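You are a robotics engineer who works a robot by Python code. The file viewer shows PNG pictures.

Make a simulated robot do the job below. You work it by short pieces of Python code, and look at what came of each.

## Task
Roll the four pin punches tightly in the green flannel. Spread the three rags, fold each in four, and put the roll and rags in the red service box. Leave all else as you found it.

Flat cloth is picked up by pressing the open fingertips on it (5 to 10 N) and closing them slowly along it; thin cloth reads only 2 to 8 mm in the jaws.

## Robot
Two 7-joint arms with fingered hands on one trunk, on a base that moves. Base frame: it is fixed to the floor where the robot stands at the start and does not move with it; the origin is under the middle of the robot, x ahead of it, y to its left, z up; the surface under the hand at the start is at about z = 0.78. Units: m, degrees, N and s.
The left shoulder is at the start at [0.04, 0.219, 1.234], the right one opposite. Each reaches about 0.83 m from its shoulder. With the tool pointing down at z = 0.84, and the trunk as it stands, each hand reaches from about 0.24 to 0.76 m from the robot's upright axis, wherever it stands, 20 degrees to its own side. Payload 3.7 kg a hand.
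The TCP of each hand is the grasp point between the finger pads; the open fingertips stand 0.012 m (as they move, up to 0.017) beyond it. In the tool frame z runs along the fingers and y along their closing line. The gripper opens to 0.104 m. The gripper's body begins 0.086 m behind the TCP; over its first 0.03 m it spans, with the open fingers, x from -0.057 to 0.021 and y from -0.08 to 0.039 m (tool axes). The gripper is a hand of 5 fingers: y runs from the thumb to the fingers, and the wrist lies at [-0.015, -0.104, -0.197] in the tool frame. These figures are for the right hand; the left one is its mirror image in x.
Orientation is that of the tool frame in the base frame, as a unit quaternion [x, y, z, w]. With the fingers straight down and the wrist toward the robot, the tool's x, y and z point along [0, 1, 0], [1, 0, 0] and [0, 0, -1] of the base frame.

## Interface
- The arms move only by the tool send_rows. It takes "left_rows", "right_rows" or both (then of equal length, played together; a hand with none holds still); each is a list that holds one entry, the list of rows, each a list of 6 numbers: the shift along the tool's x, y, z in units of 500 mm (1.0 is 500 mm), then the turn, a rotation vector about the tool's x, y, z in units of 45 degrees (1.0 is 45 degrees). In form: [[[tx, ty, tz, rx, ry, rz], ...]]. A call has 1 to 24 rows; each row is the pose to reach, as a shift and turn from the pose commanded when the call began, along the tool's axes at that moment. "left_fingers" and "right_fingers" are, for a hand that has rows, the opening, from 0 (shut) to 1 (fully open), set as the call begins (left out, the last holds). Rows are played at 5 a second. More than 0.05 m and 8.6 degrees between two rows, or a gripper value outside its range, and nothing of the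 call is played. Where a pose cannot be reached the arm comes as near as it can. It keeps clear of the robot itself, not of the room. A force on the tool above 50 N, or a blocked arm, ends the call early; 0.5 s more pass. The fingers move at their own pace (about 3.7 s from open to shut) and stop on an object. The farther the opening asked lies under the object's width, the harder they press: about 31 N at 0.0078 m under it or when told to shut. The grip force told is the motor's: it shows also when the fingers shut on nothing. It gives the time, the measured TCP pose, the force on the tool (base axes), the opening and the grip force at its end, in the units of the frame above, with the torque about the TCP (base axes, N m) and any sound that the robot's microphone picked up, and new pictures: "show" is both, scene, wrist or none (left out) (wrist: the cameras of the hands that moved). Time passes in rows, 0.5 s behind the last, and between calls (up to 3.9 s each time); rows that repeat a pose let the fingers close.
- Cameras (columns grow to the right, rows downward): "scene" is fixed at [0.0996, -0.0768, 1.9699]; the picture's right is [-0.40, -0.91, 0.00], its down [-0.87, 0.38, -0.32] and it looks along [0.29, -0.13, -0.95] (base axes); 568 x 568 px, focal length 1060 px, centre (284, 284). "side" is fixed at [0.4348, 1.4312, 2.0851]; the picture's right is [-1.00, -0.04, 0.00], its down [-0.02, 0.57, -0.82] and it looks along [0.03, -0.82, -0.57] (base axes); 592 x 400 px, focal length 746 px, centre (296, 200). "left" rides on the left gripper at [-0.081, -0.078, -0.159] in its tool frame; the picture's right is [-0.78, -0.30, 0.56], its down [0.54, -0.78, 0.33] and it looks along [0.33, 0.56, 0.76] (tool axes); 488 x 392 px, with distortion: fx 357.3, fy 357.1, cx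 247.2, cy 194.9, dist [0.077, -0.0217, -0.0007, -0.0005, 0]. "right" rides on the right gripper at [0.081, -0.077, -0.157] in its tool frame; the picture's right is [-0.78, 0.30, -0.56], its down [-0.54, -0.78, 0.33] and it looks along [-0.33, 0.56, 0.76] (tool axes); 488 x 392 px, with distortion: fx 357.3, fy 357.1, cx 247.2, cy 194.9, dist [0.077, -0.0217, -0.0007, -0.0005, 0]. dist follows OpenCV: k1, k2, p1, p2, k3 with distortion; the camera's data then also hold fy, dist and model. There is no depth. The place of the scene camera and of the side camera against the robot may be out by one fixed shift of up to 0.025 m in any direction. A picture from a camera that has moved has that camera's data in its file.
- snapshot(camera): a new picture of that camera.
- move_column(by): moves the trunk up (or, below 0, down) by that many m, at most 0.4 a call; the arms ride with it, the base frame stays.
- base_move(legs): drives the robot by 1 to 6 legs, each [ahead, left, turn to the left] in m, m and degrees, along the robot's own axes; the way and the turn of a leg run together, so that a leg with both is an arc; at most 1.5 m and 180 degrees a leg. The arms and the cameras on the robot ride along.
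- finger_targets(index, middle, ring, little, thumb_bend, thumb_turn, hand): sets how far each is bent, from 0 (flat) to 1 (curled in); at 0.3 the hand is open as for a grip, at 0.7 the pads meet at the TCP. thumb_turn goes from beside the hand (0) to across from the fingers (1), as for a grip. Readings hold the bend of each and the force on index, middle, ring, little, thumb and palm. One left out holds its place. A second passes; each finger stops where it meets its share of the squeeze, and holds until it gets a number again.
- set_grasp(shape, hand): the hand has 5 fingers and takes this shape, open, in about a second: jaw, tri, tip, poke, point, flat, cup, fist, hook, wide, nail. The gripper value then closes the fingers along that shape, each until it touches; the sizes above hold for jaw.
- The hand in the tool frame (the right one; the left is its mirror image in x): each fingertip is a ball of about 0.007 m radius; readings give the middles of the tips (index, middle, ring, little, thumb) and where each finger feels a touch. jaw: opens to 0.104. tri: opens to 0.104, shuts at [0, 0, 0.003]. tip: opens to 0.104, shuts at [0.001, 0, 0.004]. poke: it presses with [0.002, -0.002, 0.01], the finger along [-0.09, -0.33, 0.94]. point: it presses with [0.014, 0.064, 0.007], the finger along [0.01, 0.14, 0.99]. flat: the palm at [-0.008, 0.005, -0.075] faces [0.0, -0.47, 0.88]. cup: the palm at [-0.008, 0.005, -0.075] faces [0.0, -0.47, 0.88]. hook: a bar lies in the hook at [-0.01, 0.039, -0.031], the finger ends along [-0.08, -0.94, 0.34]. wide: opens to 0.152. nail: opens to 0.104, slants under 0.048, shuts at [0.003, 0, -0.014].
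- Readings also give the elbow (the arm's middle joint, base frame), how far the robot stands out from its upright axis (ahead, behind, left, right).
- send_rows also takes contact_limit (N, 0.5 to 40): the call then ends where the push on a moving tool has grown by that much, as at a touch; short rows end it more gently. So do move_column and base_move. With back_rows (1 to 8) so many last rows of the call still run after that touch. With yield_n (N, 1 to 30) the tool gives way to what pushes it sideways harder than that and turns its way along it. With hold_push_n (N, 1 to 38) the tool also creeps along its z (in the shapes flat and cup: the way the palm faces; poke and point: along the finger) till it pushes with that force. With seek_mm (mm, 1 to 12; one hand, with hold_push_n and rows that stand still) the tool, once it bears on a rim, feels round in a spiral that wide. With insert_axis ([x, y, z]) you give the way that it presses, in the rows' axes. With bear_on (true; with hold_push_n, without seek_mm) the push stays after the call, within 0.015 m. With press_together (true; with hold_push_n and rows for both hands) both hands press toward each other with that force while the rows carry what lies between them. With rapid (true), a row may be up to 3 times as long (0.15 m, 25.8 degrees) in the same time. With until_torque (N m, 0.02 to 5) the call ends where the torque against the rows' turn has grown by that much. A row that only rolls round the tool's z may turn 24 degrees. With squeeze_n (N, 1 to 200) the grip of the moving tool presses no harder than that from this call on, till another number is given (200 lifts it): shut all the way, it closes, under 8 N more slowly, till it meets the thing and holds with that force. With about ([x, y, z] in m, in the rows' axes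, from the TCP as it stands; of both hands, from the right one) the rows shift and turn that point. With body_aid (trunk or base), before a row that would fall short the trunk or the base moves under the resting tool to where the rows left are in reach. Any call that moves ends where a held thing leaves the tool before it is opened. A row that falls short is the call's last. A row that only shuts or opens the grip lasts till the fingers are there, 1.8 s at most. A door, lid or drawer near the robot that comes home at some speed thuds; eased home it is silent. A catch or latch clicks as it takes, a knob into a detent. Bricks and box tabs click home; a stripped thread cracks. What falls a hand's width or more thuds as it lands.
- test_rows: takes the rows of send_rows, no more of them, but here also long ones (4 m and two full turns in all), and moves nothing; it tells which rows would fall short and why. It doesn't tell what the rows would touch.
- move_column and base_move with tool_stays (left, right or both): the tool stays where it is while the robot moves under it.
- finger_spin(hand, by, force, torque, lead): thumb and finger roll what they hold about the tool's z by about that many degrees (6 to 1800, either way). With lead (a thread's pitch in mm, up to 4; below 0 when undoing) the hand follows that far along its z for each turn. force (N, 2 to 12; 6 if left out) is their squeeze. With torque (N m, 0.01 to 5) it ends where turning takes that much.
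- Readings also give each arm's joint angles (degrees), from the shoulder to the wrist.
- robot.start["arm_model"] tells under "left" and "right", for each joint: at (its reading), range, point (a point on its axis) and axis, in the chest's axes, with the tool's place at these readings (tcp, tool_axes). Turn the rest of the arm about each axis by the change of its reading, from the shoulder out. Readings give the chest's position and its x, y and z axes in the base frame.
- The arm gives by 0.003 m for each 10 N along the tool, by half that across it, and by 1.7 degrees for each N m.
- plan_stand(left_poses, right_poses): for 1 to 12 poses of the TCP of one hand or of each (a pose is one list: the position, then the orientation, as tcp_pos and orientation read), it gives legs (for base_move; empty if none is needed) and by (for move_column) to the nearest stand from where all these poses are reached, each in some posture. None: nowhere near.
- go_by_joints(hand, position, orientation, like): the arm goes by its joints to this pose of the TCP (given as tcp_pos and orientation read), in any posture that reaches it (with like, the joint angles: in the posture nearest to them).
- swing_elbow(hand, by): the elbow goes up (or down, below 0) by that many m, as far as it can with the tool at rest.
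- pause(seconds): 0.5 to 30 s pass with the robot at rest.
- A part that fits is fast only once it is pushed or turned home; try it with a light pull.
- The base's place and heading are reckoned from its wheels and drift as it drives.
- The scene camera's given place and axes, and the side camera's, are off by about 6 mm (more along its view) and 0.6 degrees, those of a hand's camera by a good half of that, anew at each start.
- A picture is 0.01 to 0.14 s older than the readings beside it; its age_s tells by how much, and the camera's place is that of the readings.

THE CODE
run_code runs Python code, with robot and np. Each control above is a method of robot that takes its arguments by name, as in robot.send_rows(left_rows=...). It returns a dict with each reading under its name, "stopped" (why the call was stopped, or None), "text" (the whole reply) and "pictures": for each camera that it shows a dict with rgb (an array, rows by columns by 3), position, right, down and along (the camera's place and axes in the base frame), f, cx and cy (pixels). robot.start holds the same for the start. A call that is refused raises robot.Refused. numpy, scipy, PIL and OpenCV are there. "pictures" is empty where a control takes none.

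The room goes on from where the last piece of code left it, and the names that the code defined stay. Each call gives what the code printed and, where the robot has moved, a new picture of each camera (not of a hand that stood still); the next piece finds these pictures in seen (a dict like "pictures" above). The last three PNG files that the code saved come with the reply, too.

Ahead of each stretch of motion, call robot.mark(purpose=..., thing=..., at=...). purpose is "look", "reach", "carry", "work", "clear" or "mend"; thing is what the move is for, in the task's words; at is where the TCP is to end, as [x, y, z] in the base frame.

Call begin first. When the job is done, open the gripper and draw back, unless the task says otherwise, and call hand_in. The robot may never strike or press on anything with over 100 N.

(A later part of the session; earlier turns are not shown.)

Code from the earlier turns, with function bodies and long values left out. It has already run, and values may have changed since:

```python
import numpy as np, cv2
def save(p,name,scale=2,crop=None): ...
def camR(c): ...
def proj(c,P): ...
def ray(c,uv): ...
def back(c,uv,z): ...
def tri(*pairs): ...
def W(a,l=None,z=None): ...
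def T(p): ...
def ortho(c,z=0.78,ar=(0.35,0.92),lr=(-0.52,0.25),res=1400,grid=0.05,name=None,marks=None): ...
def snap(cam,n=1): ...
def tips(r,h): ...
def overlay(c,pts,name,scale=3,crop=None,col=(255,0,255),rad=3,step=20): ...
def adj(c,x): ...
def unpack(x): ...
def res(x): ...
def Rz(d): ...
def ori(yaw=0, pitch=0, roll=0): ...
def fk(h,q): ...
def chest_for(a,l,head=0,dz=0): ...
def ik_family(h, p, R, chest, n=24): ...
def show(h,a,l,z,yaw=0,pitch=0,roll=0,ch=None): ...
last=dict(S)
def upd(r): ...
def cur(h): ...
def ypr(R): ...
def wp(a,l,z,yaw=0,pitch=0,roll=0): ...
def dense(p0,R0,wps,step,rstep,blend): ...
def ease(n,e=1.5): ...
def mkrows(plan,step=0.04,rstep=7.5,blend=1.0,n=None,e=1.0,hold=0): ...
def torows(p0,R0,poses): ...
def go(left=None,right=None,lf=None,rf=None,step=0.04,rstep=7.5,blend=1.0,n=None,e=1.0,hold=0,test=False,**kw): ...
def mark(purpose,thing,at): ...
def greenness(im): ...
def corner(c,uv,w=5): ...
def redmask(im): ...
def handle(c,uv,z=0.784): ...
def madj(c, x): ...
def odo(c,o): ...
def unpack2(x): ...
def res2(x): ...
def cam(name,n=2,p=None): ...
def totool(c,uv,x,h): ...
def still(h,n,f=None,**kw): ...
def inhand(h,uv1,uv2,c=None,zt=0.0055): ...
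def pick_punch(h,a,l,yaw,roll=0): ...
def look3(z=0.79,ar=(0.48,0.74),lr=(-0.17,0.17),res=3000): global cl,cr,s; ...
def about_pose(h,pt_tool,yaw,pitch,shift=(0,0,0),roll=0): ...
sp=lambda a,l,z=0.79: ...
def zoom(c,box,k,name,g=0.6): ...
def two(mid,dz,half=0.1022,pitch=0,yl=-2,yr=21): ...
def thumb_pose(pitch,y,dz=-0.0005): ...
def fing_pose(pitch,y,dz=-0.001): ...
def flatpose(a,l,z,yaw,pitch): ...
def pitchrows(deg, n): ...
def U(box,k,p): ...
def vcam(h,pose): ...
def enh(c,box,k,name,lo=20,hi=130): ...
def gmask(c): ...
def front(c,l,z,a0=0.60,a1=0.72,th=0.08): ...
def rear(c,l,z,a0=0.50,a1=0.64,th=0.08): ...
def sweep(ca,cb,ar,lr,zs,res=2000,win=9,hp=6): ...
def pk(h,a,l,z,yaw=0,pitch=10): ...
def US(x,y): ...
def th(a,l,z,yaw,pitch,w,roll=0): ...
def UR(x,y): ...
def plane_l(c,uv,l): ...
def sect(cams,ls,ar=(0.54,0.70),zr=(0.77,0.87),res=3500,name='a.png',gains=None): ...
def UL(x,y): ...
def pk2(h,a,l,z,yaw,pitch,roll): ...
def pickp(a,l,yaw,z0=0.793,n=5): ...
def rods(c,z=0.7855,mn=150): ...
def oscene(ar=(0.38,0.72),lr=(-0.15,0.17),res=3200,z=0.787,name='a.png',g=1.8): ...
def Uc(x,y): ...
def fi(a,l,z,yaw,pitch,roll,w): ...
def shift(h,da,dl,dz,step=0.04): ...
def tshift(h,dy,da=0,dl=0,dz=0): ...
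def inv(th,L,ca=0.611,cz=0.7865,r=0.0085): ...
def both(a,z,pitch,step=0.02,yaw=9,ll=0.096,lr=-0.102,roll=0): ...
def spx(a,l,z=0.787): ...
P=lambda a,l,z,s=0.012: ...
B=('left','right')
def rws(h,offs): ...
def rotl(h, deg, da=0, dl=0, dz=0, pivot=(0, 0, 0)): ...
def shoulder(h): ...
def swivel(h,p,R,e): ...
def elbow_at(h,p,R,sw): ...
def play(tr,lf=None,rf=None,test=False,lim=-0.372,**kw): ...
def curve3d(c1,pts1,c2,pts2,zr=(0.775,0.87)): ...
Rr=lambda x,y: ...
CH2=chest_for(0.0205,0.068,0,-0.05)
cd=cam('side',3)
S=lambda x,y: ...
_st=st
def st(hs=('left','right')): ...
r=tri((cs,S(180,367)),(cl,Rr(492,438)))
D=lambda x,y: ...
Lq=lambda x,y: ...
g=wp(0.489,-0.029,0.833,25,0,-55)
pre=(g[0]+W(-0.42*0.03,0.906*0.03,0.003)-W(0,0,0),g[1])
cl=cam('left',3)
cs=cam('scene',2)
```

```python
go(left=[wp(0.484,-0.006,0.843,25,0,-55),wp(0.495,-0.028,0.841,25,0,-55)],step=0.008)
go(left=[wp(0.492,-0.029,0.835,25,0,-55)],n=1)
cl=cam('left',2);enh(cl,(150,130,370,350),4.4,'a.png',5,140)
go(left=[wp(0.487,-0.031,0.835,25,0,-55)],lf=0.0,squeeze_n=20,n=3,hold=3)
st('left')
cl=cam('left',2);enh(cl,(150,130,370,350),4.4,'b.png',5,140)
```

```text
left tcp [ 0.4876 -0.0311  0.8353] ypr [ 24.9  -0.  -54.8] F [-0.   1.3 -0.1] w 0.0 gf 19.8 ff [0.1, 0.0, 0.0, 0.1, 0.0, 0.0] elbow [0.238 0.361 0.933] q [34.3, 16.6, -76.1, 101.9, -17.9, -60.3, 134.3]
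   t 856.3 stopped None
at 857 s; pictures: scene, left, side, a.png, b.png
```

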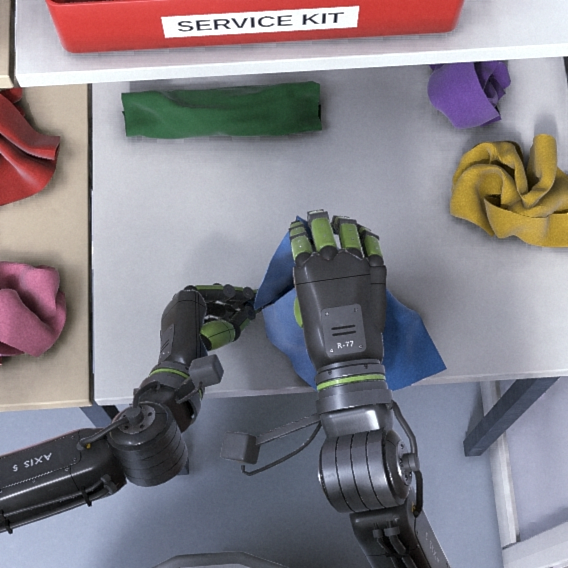

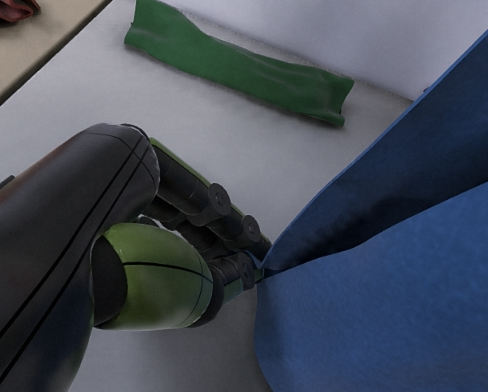

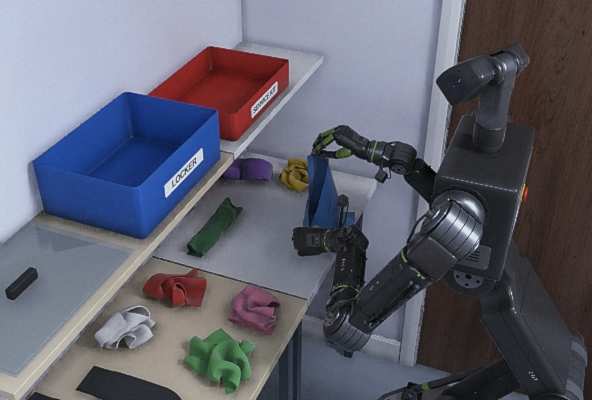

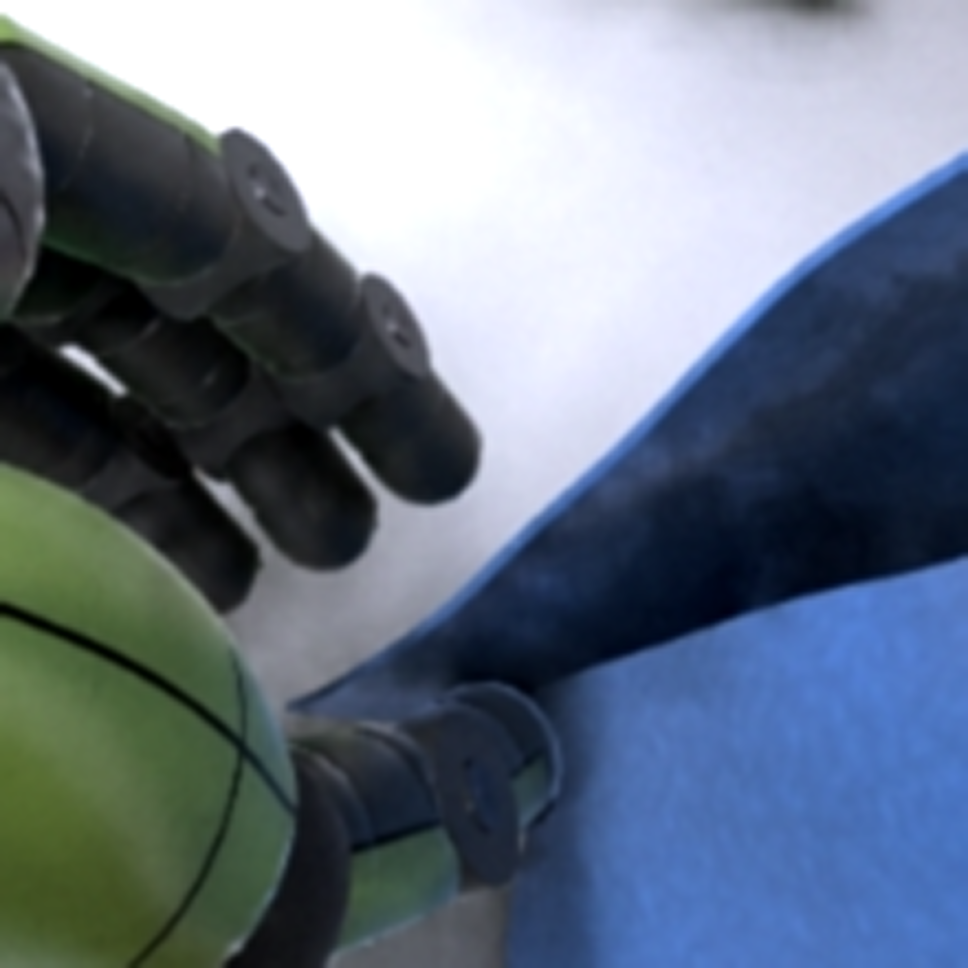

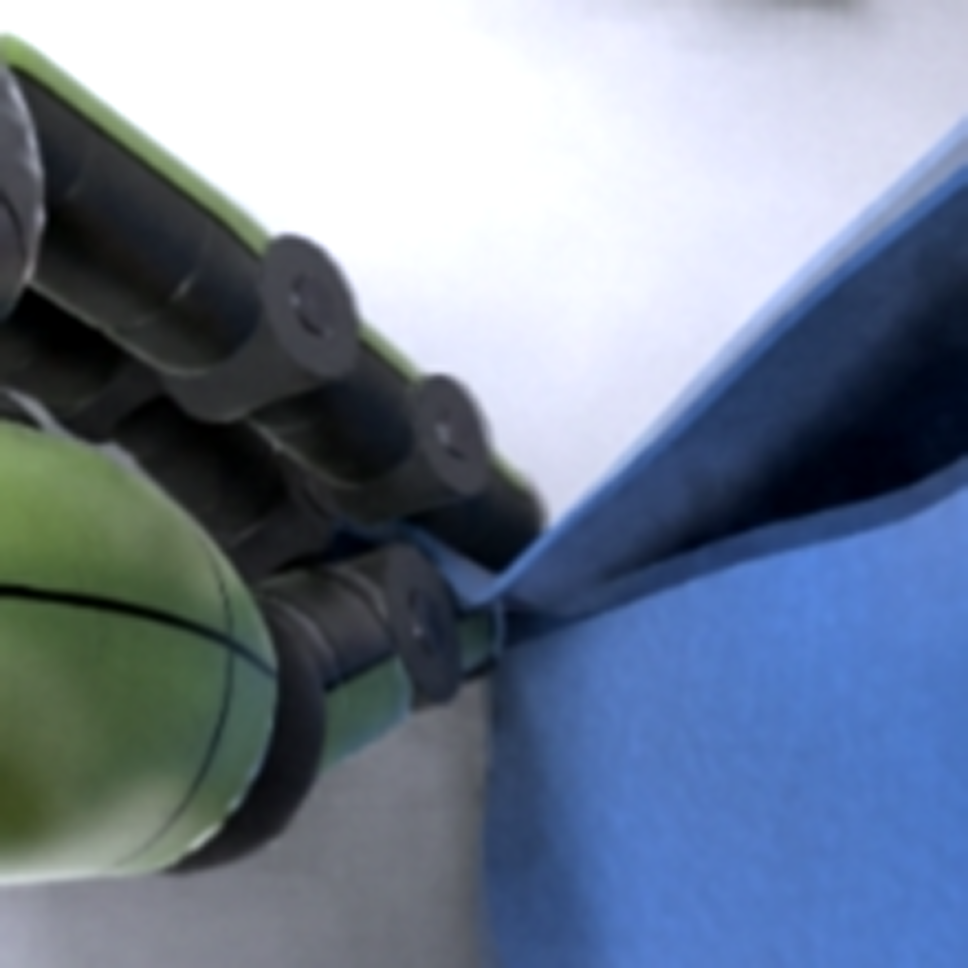

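```python
mark('work','blue rag',[0.48,0.09,1.03])
upd(robot.move_column(by=0.045))
pl=[wp(0.49,0.04,0.92,12,14,-38),wp(0.485,0.08,0.98,0,30,-18),wp(0.48,0.09,1.035,-8,42,0)]
pr=[wp(0.482,-0.092,1.09,6,54,0),wp(0.482,-0.115,1.06,7,48,0),wp(0.48,-0.125,1.03,8,42,0)]
go(left=pl,right=pr,step=0.025,hold=4)
st()
cl=cam('left',2);cr=cam('right',2);cs=cam('scene',2);cd=cam('side',3)
zoom(cd,(240,120,390,290),5.5,'c.png',0.7)
```

```text
left tcp [0.4787 0.0905 1.0351] ypr [-7.7 42.1 -0. ] F [ 0.5 -0.  -0.2] w 0.0 gf 19.6 ff [0.1, 0.1, 0.1, 0.1, 0.0, 0.1] elbow [0.309 0.424 1.089] q [60.8, 28.6, -89.9, 131.7, -18.2, -94.4, 84.4]
right tcp [ 0.48   -0.1249  1.0307] ypr [ 8.  42.2 -0.1] F [0.4 0.5 0.3] w 0.0 gf 19.8 ff [0.0, 0.0, 0.0, 0.0, 0.0, 0.0] elbow [ 0.062 -0.288  0.943] q [-4.5, 26.1, -7.7, 140.8, 1.9, -53.3, 23.9]
   t 861.8 stopped None
at 863 s; pictures: scene, right, left, side, c.png
```

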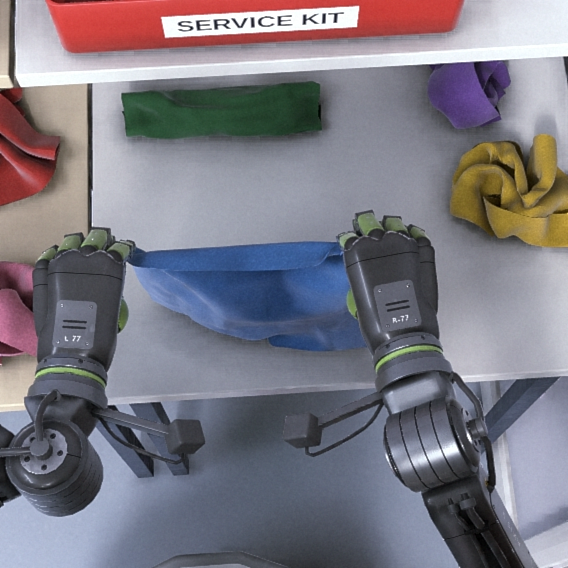

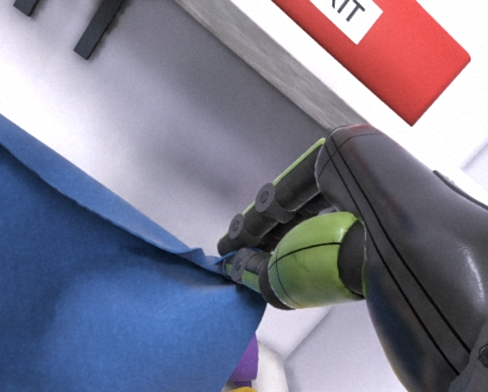

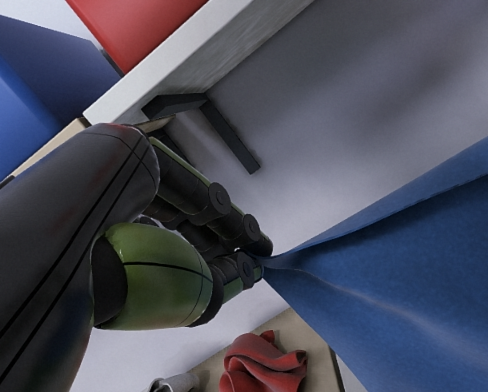

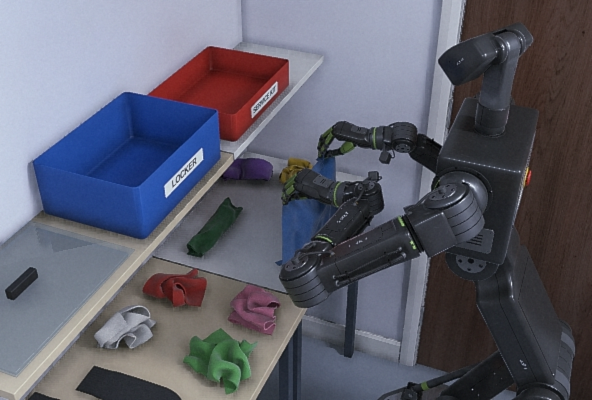

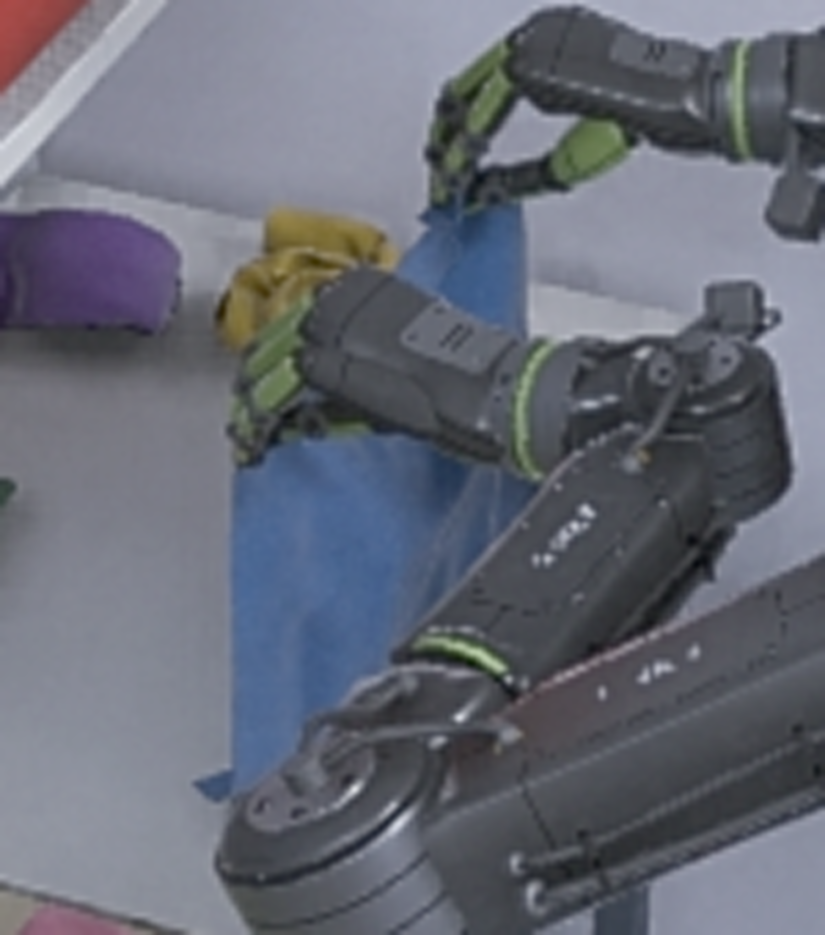

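```python
go(left=[shift('left',0,0.009,0,0.003)],right=[shift('right',0,-0.009,0,0.003)],hold=2)
st()
upd(robot.base_move(legs=[[-0.105,0,0]]))
pL=T(cur('left')[0]);pR=T(cur('right')[0]);print(pL,pR)
go(left=[wp(0.372,pL[1],0.835,-8,25,0)],right=[wp(0.372,pR[1],0.83,8,25,0)],step=0.04,hold=2)
st()
cl=cam('left',2);cr=cam('right',2);cs=cam('scene',2);cd=cam('side',3)
```

```text
left tcp [0.4789 0.0981 1.0351] ypr [-7.6 42.1 -0.4] F [ 0.3 -4.9 -0.6] w 0.0 gf 20.4 ff [0.0, 0.0, 0.1, 0.0, 0.0, 0.0] elbow [0.304 0.434 1.091] q [60.6, 30.5, -89.7, 132.5, -18.2, -93.1, 84.7]
right tcp [ 0.479  -0.1319  1.0304] ypr [ 7.9 42.2  0.1] F [0.2 5.8 0.5] w 0.0 gf 20.2 ff [0.0, 0.0, 0.0, 0.0, 0.0, 0.0] elbow [ 0.057 -0.295  0.947] q [-5.4, 27.4, -6.2, 140.7, 3.6, -52.1, 24.2]
   t 864.6 stopped None
[0.3731 0.0973 1.0351] [ 0.3739 -0.1326  1.0305]
left tcp [0.3721 0.0955 0.8351] ypr [-8.3 25.1 -0.4] F [ 0.3 -2.9 -0.3] w 0.0 gf 19.8 ff [0.1, 0.1, 0.0, 0.0, 0.0, 0.0] elbow [0.169 0.422 1.038] q [49.0, 28.4, -97.0, 109.5, -17.5, -75.1, 94.8]
right tcp [ 0.3721 -0.1311  0.8308] ypr [ 7.7 25.3  0.3] F [0.  3.7 0.3] w 0.0 gf 19.9 ff [0.1, 0.1, 0.0, 0.0, 0.1, 0.0] elbow [-0.077 -0.274  0.938] q [-10.9, 23.4, -13.0, 116.4, 0.3, -39.1, 22.4]
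   t 869.0 stopped None
at 870 s; pictures: scene, right, left, side
```

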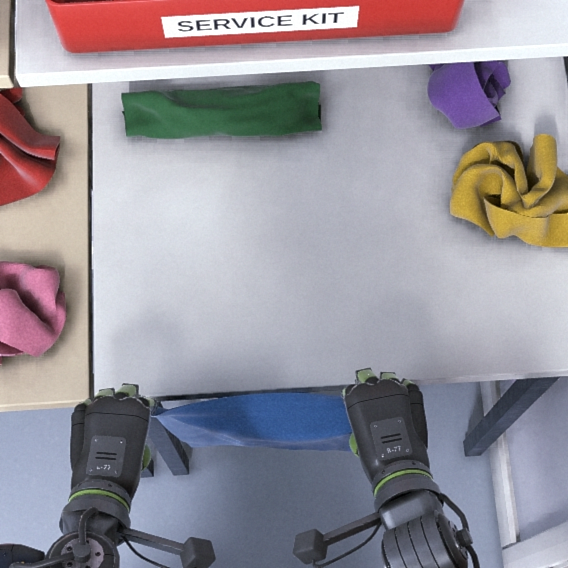

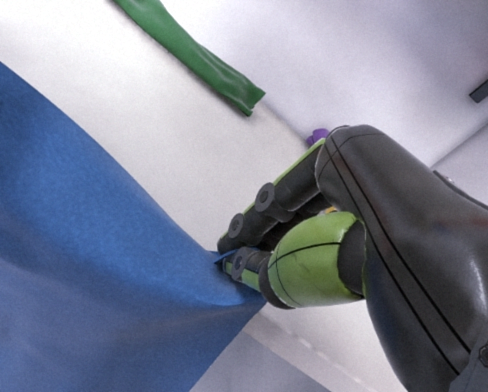

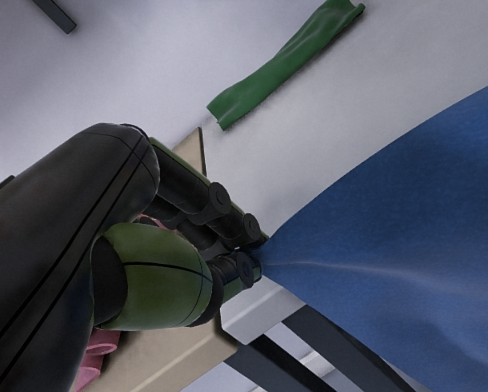

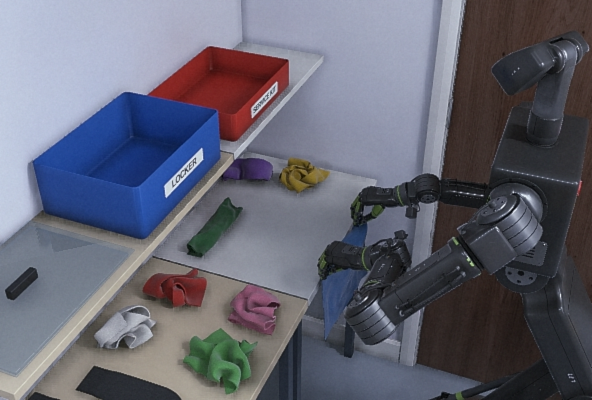

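```python
mark('work','blue rag',[0.655,0.092,0.80])
go(left=[wp(0.41,0.092,0.82,-8,22,0),wp(0.48,0.092,0.808,-8,18,0)],right=[wp(0.41,-0.128,0.815,8,22,0),wp(0.48,-0.128,0.803,8,18,0)],step=0.025)
upd(robot.base_move(legs=[[0.105,0,0]]))
st()
go(left=[wp(0.655,0.092,0.802,-8,4,0)],right=[wp(0.655,-0.128,0.796,8,4,0)],step=0.02,hold=1)
st()
cs=cam('scene',2);cl=cam('left',2);cr=cam('right',2)
```

```text
left tcp [0.5843 0.0964 0.8067] ypr [-7.7 17.9  0.3] F [ 0.  -1.5  0.1] w 0.0 gf 20.1 ff [0.1, 0.0, 0.0, 0.1, 0.1, 0.0] elbow [0.306 0.384 1.058] q [55.5, 20.8, -92.3, 84.2, -0.5, -56.9, 87.4]
right tcp [ 0.5846 -0.1268  0.8004] ypr [ 8.1 18.  -0. ] F [-0.1  1.6  0.7] w 0.0 gf 19.9 ff [0.0, 0.0, 0.0, 0.0, 0.0, 0.0] elbow [ 0.147 -0.256  0.943] q [12.7, 20.7, -20.0, 91.5, 9.2, -42.8, 17.4]
   t 874.6 stopped None
left tcp [0.6543 0.0911 0.8033] ypr [-7.9  4.3 -0. ] F [-0.  -0.5  0.4] w 0.0 gf 19.8 ff [0.0, 0.0, 0.0, 0.1, 0.1, 0.0] elbow [0.342 0.321 1.094] q [64.6, 9.0, -91.9, 55.8, 33.3, -44.9, 63.1]
right tcp [ 0.6545 -0.1276  0.7969] ypr [ 8.   4.2 -0. ] F [-0.   0.6  0.2] w 0.0 gf 20.0 ff [0.1, 0.0, 0.0, 0.0, 0.1, 0.0] elbow [ 0.251 -0.228  0.987] q [34.3, 16.1, -24.8, 66.5, 20.0, -52.7, 9.6]
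   t 877.2 stopped None
at 877 s; pictures: scene, right, left, side
```

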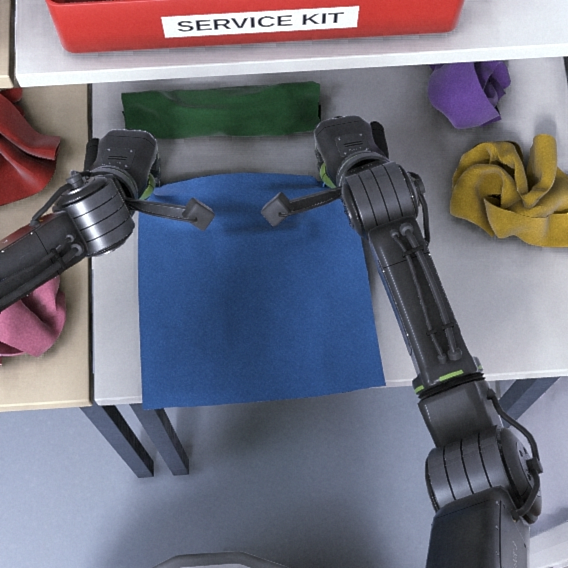

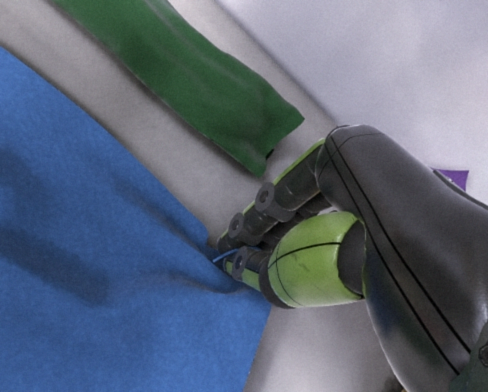

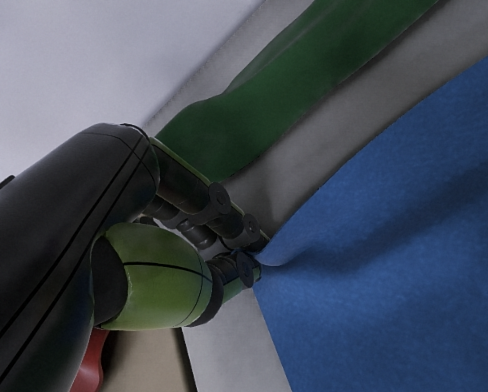

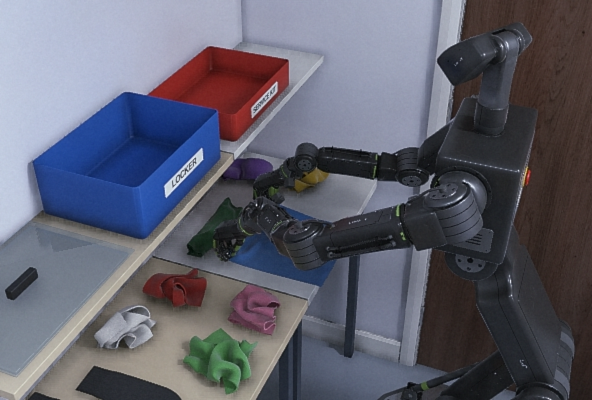

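```python
go(left=[shift('left',0.017,0.001,-0.002,0.01)],right=[shift('right',0.017,0.001,-0.002,0.01)])
mark('clear','blue rag',[0.62,0.13,0.86])
go(left=[shift('left',0,0,0.001)],right=[shift('right',0,0,0.001)],lf=0.2,rf=0.2,n=1,hold=3)
go(left=[shift('left',0.002,0.008,0.03,0.015),wp(0.62,0.125,0.865,-8,10,0)],right=[shift('right',0.002,-0.008,0.03,0.015),wp(0.62,-0.17,0.865,5,10,0)],step=0.03,hold=2)
st()
cs=cam('scene',3);cl=cam('left',2);cr=cam('right',2)
oscene((0.38,0.74),(-0.22,0.16),2600,0.782,'a.png',g=1.3)
```

```text
left tcp [0.6205 0.1245 0.8655] ypr [-7.9  9.6  0.1] F [ 0.1 -0.2  0.4] w 0.0205 gf 0.0 ff [0.0, 0.1, 0.0, 0.0, 0.0, 0.0] elbow [0.331 0.399 1.114] q [67.2, 23.6, -91.1, 83.0, 24.7, -55.2, 72.6]
right tcp [ 0.6201 -0.1694  0.8649] ypr [5.3 9.4 0. ] F [0.1 0.4 0.1] w 0.0218 gf 0.1 ff [0.0, 0.0, 0.0, 0.0, 0.1, 0.1] elbow [ 0.209 -0.277  0.978] q [26.4, 24.7, -19.2, 89.1, 20.5, -61.1, 14.3]
   t 882.4 stopped None
at 882 s; pictures: scene, right, left, side, a.png
```

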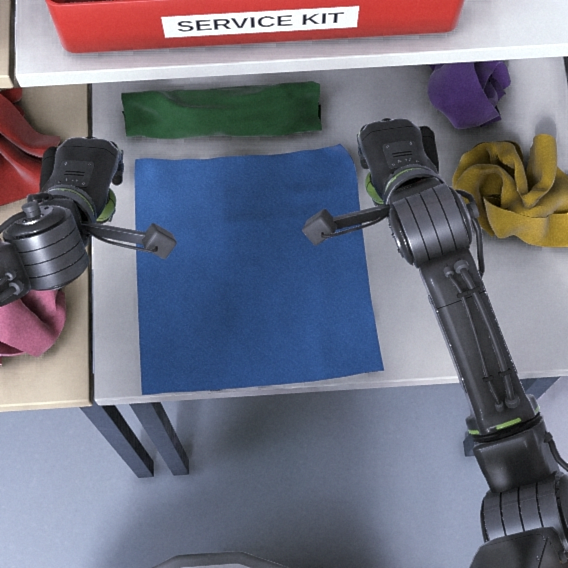

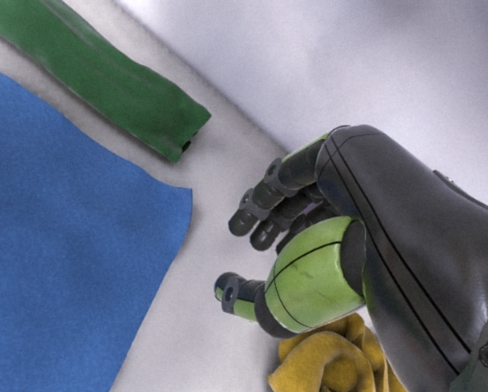

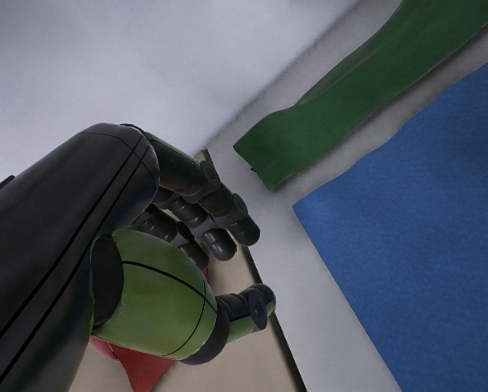

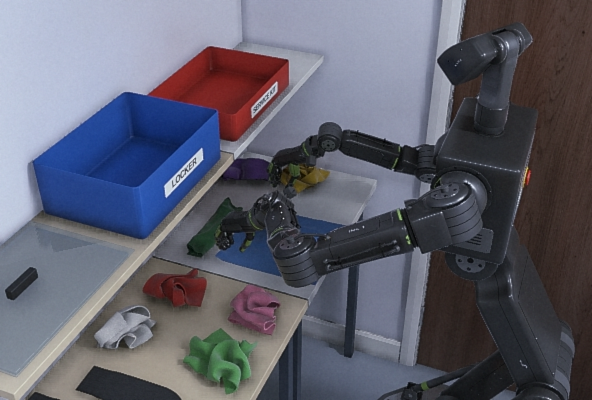

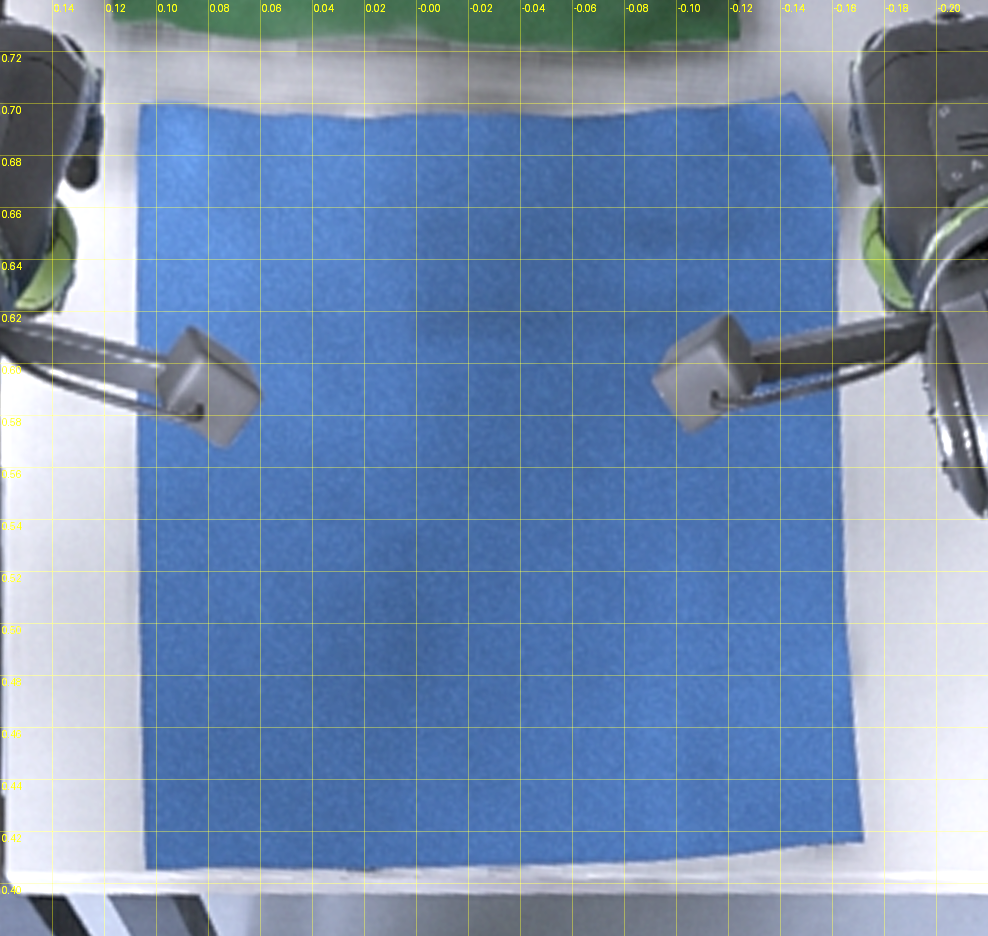

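```python
def pinch2(pl,pr,w=0.3,sq=20):
    go(left=[wp(pl[0],pl[1],0.83,pl[2],2,0),wp(pl[0],pl[1],0.799,pl[2],0,0)+(0.012,)],right=[wp(pr[0],pr[1],0.825,pr[2],2,0),wp(pr[0],pr[1],0.794,pr[2],0,0)+(0.012,)],lf=w,rf=w,step=0.03)
    still(B,5,None,hold_push_n=6)
    st()
    still(B,9,0.0,hold_push_n=6,squeeze_n=sq)
mark('reach','blue rag',[0.5525,0.089,0.795])
pinch2((0.5525,0.089,0),(0.558,-0.145,0))
st()
mark('work','blue rag',[0.47,0.089,0.95])
go(left=[shift('left',0,0,0.04,0.015),wp(0.53,0.089,0.92,0,15,0),wp(0.49,0.089,0.955,0,30,0)],right=[shift('right',0,0,0.04,0.015),wp(0.53,-0.145,0.915,0,15,0),wp(0.49,-0.145,0.95,0,30,0)],step=0.03,hold=3)
st()
cs=cam('scene',2);cl=cam('left',2);cr=cam('right',2);cd=cam('side',2)
zoom(cd,(240,150,390,300),6,'c.png',0.7)
```

```text
left tcp [0.5524 0.0886 0.7937] ypr [-0.3  0.2  0.1] F [-0.7 -0.1  6.3] w 0.0312 gf 0.0 ff [0.0, 0.0, 0.1, 0.1, 0.0, 0.0] elbow [0.324 0.359 1.072] q [59.6, 16.1, -91.9, 80.5, 24.0, -65.2, 80.8]
right tcp [ 0.5591 -0.1452  0.7897] ypr [-0.3  0.5 -0.1] F [-0.7  0.2  7.1] w 0.0302 gf 0.1 ff [0.0, 0.0, 0.0, 0.1, 0.0, 0.0] elbow [ 0.177 -0.255  0.952] q [18.6, 20.5, -21.2, 90.1, 11.7, -65.3, 22.9]
   t 886.2 stopped None
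left tcp [0.5527 0.0877 0.7944] ypr [-0.4  0.4 -0. ] F [ 0.1 -1.4  5.7] w 0.0 gf 19.9 ff [0.0, 0.0, 0.0, 0.0, 0.1, 0.0] elbow [0.324 0.359 1.072] q [59.6, 16.1, -91.8, 80.7, 23.9, -65.2, 80.9]
right tcp [ 0.5593 -0.1451  0.7903] ypr [-0.3  0.5  0.1] F [-0.6  0.8  6. ] w 0.0 gf 19.7 ff [0.0, 0.0, 0.0, 0.0, 0.0, 0.0] elbow [ 0.177 -0.255  0.952] q [18.6, 20.6, -21.1, 90.2, 11.8, -65.4, 22.9]
   t 889.8 stopped None
left tcp [0.4902 0.0904 0.9512] ypr [ 0.3 29.8 -0.1] F [ 0.3 -0.5 -0.2] w 0.0 gf 20.4 ff [0.0, 0.0, 0.0, 0.0, 0.0, 0.1] elbow [0.323 0.397 1.096] q [63.7, 23.3, -97.2, 119.5, -6.0, -96.4, 95.9]
right tcp [ 0.4893 -0.1451  0.9473] ypr [-0.  29.9 -0.1] F [0.2 1.1 0.1] w 0.0 gf 19.7 ff [0.0, 0.0, 0.0, 0.1, 0.1, 0.0] elbow [ 0.067 -0.289  0.944] q [-3.3, 26.6, -13.1, 131.5, -5.0, -59.5, 32.0]
   t 892.5 stopped None
at 894 s; pictures: scene, right, left, side, c.png
```

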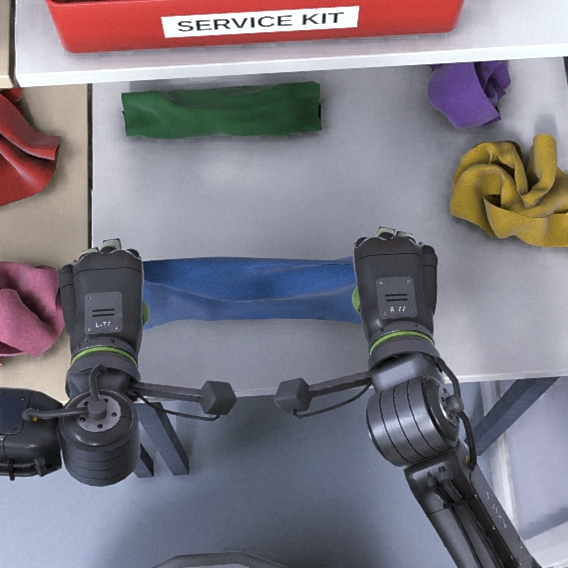

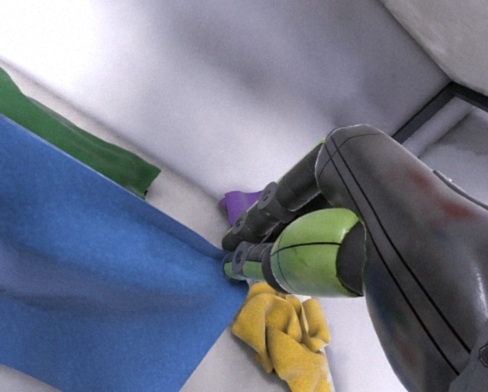

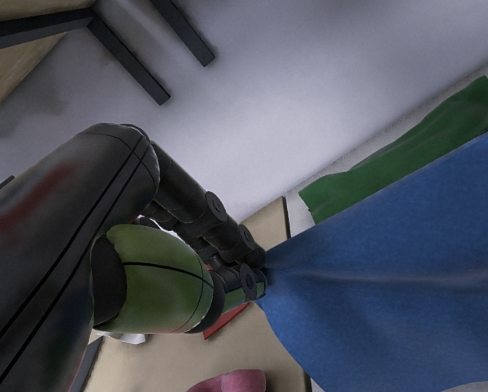

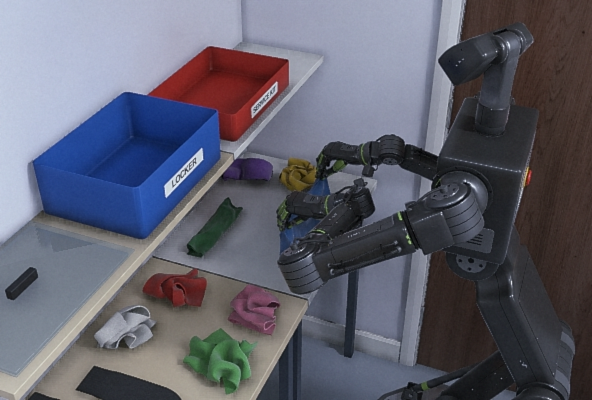

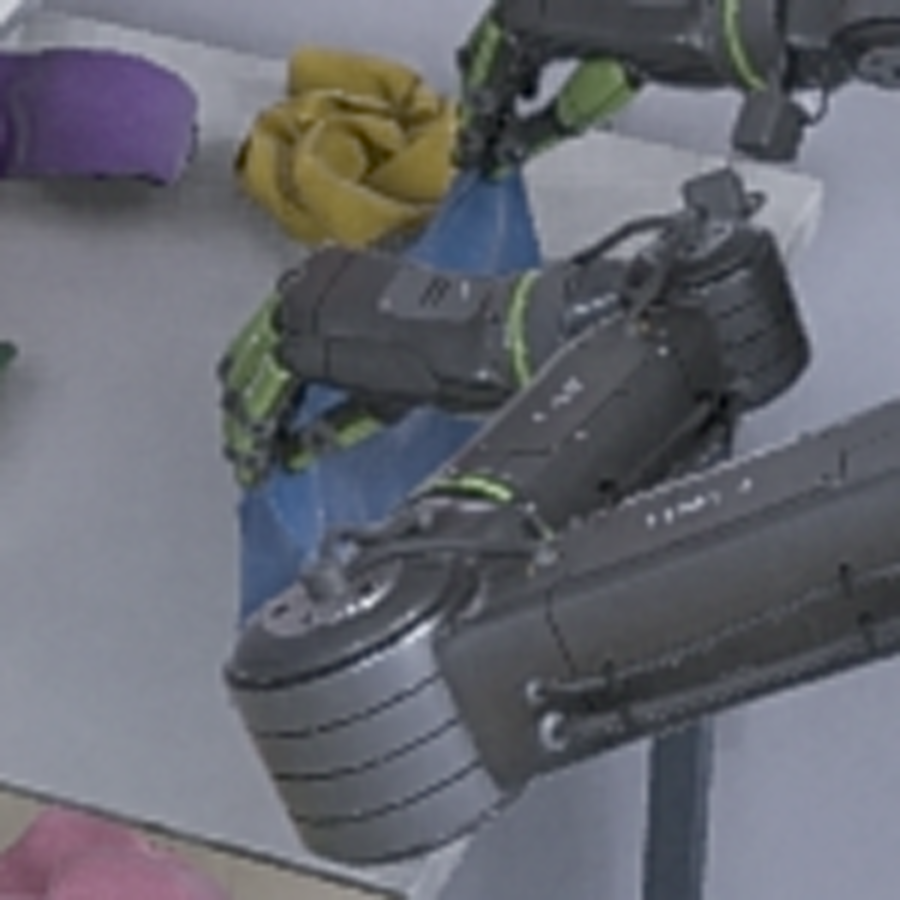

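```python
def path2(pts,ll,lr,yaw=0,**kw):
    return go(left=[wp(a,ll,z+0.005,-yaw,p,0) for a,z,p in pts],right=[wp(a,lr,z,yaw,p,0) for a,z,p in pts],**kw)
path2([(0.42,0.935,38),(0.368,0.925,42),(0.362,0.86,34),(0.368,0.815,26)],0.089,-0.145,step=0.035)
st()
cs=cam('scene',1);zoom(cs,(60,300,440,500),2.5,'a.png',0.7)
path2([(0.42,0.803,22),(0.52,0.80,10),(0.59,0.798,-8)],0.089,-0.145,step=0.022,hold=1)
st()
cs=cam('scene',2);cl=cam('left',2);cr=cam('right',2)
```

```text
left tcp [0.3686 0.0883 0.8207] ypr [ 0.  26.1  0.1] F [ 0.5 -0.1 -0.2] w 0.0 gf 19.8 ff [0.1, 0.0, 0.1, 0.1, 0.0, 0.0] elbow [0.208 0.396 0.973] q [30.9, 23.2, -96.4, 115.8, -34.8, -95.0, 93.1]
right tcp [ 0.3681 -0.1448  0.8143] ypr [ 0.1 26.1  0.1] F [0.2 0.5 0.2] w 0.0 gf 19.9 ff [0.0, 0.1, 0.0, 0.0, 0.0, 0.0] elbow [-0.088 -0.257  0.972] q [-33.9, 20.0, -10.2, 126.4, -24.8, -32.3, 40.4]
   t 896.6 stopped None
left tcp [0.5889 0.0891 0.8018] ypr [ 0.1 -8.1 -0.2] F [-0.5 -1.6  0.7] w 0.0 gf 19.9 ff [0.0, 0.0, 0.0, 0.1, 0.0, 0.0] elbow [0.322 0.326 1.059] q [56.0, 9.9, -75.0, 65.7, 31.5, -66.7, 59.4]
right tcp [ 0.5895 -0.1455  0.797 ] ypr [ 0.1 -8.2  0. ] F [0.4 1.6 0.4] w 0.0 gf 19.8 ff [0.0, 0.0, 0.0, 0.0, 0.0, 0.0] elbow [ 0.231 -0.242  0.978] q [30.2, 18.5, -23.2, 77.4, 18.1, -72.0, 18.7]
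   t 900.9 stopped None
at 901 s; pictures: scene, right, left, side, a.png
```

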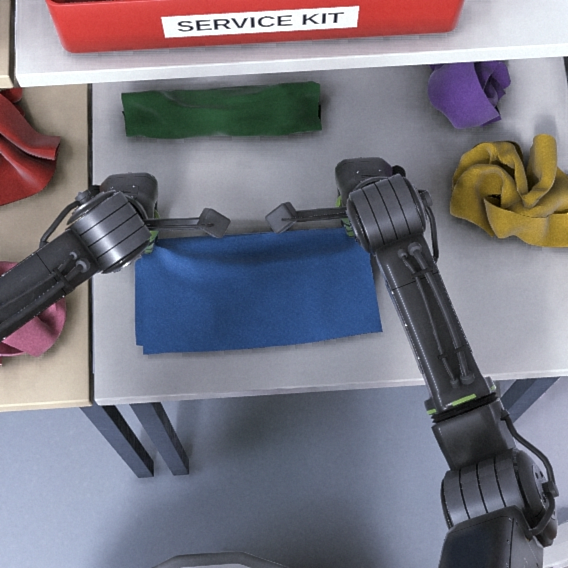

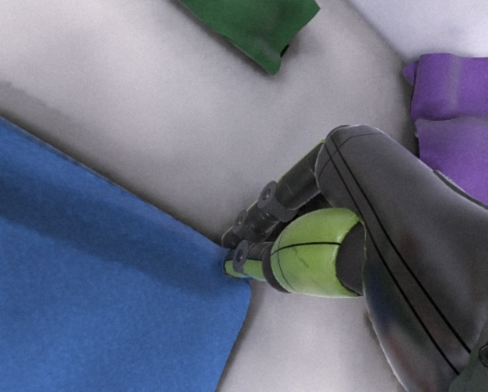

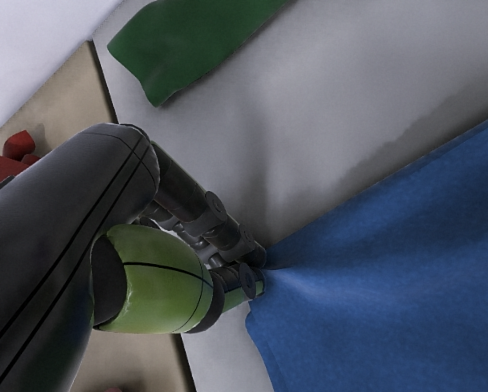

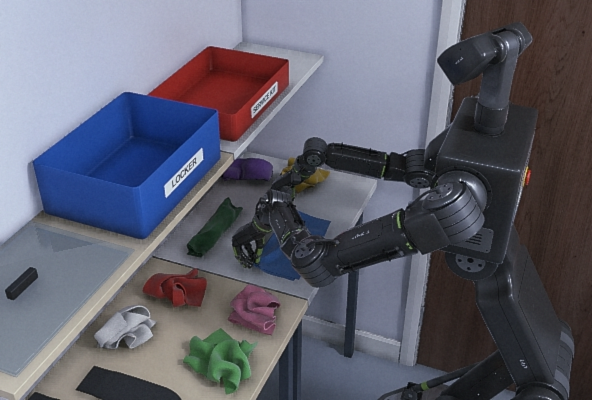

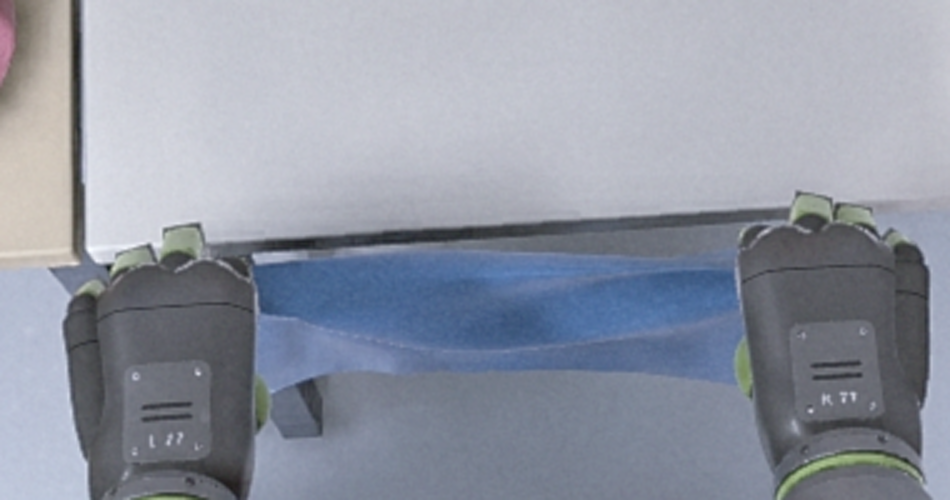

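```python
st('left');st('right')
cs=cam('scene',1);cd=cam('side',1)
```

```text
left tcp [0.5889 0.0891 0.8018] ypr [ 0.1 -8.1 -0.2] F [-0.5 -1.6  0.7] w 0.0 gf 19.9 ff [0.0, 0.0, 0.0, 0.1, 0.0, 0.0] elbow [0.322 0.326 1.059] q [56.0, 9.9, -75.0, 65.7, 31.5, -66.7, 59.4]
   t 900.9 stopped None
right tcp [ 0.5895 -0.1455  0.797 ] ypr [ 0.1 -8.2  0. ] F [0.4 1.6 0.4] w 0.0 gf 19.8 ff [0.0, 0.0, 0.0, 0.0, 0.0, 0.0] elbow [ 0.231 -0.242  0.978] q [30.2, 18.5, -23.2, 77.4, 18.1, -72.0, 18.7]
   t 900.9 stopped None
at 901 s; pictures: none, as the robot has not moved
```

```python
oscene((0.38,0.87),(-0.45,0.17),1600,0.782,'a.png',1.5)
```

```text
at 901 s; pictures: a.png
```

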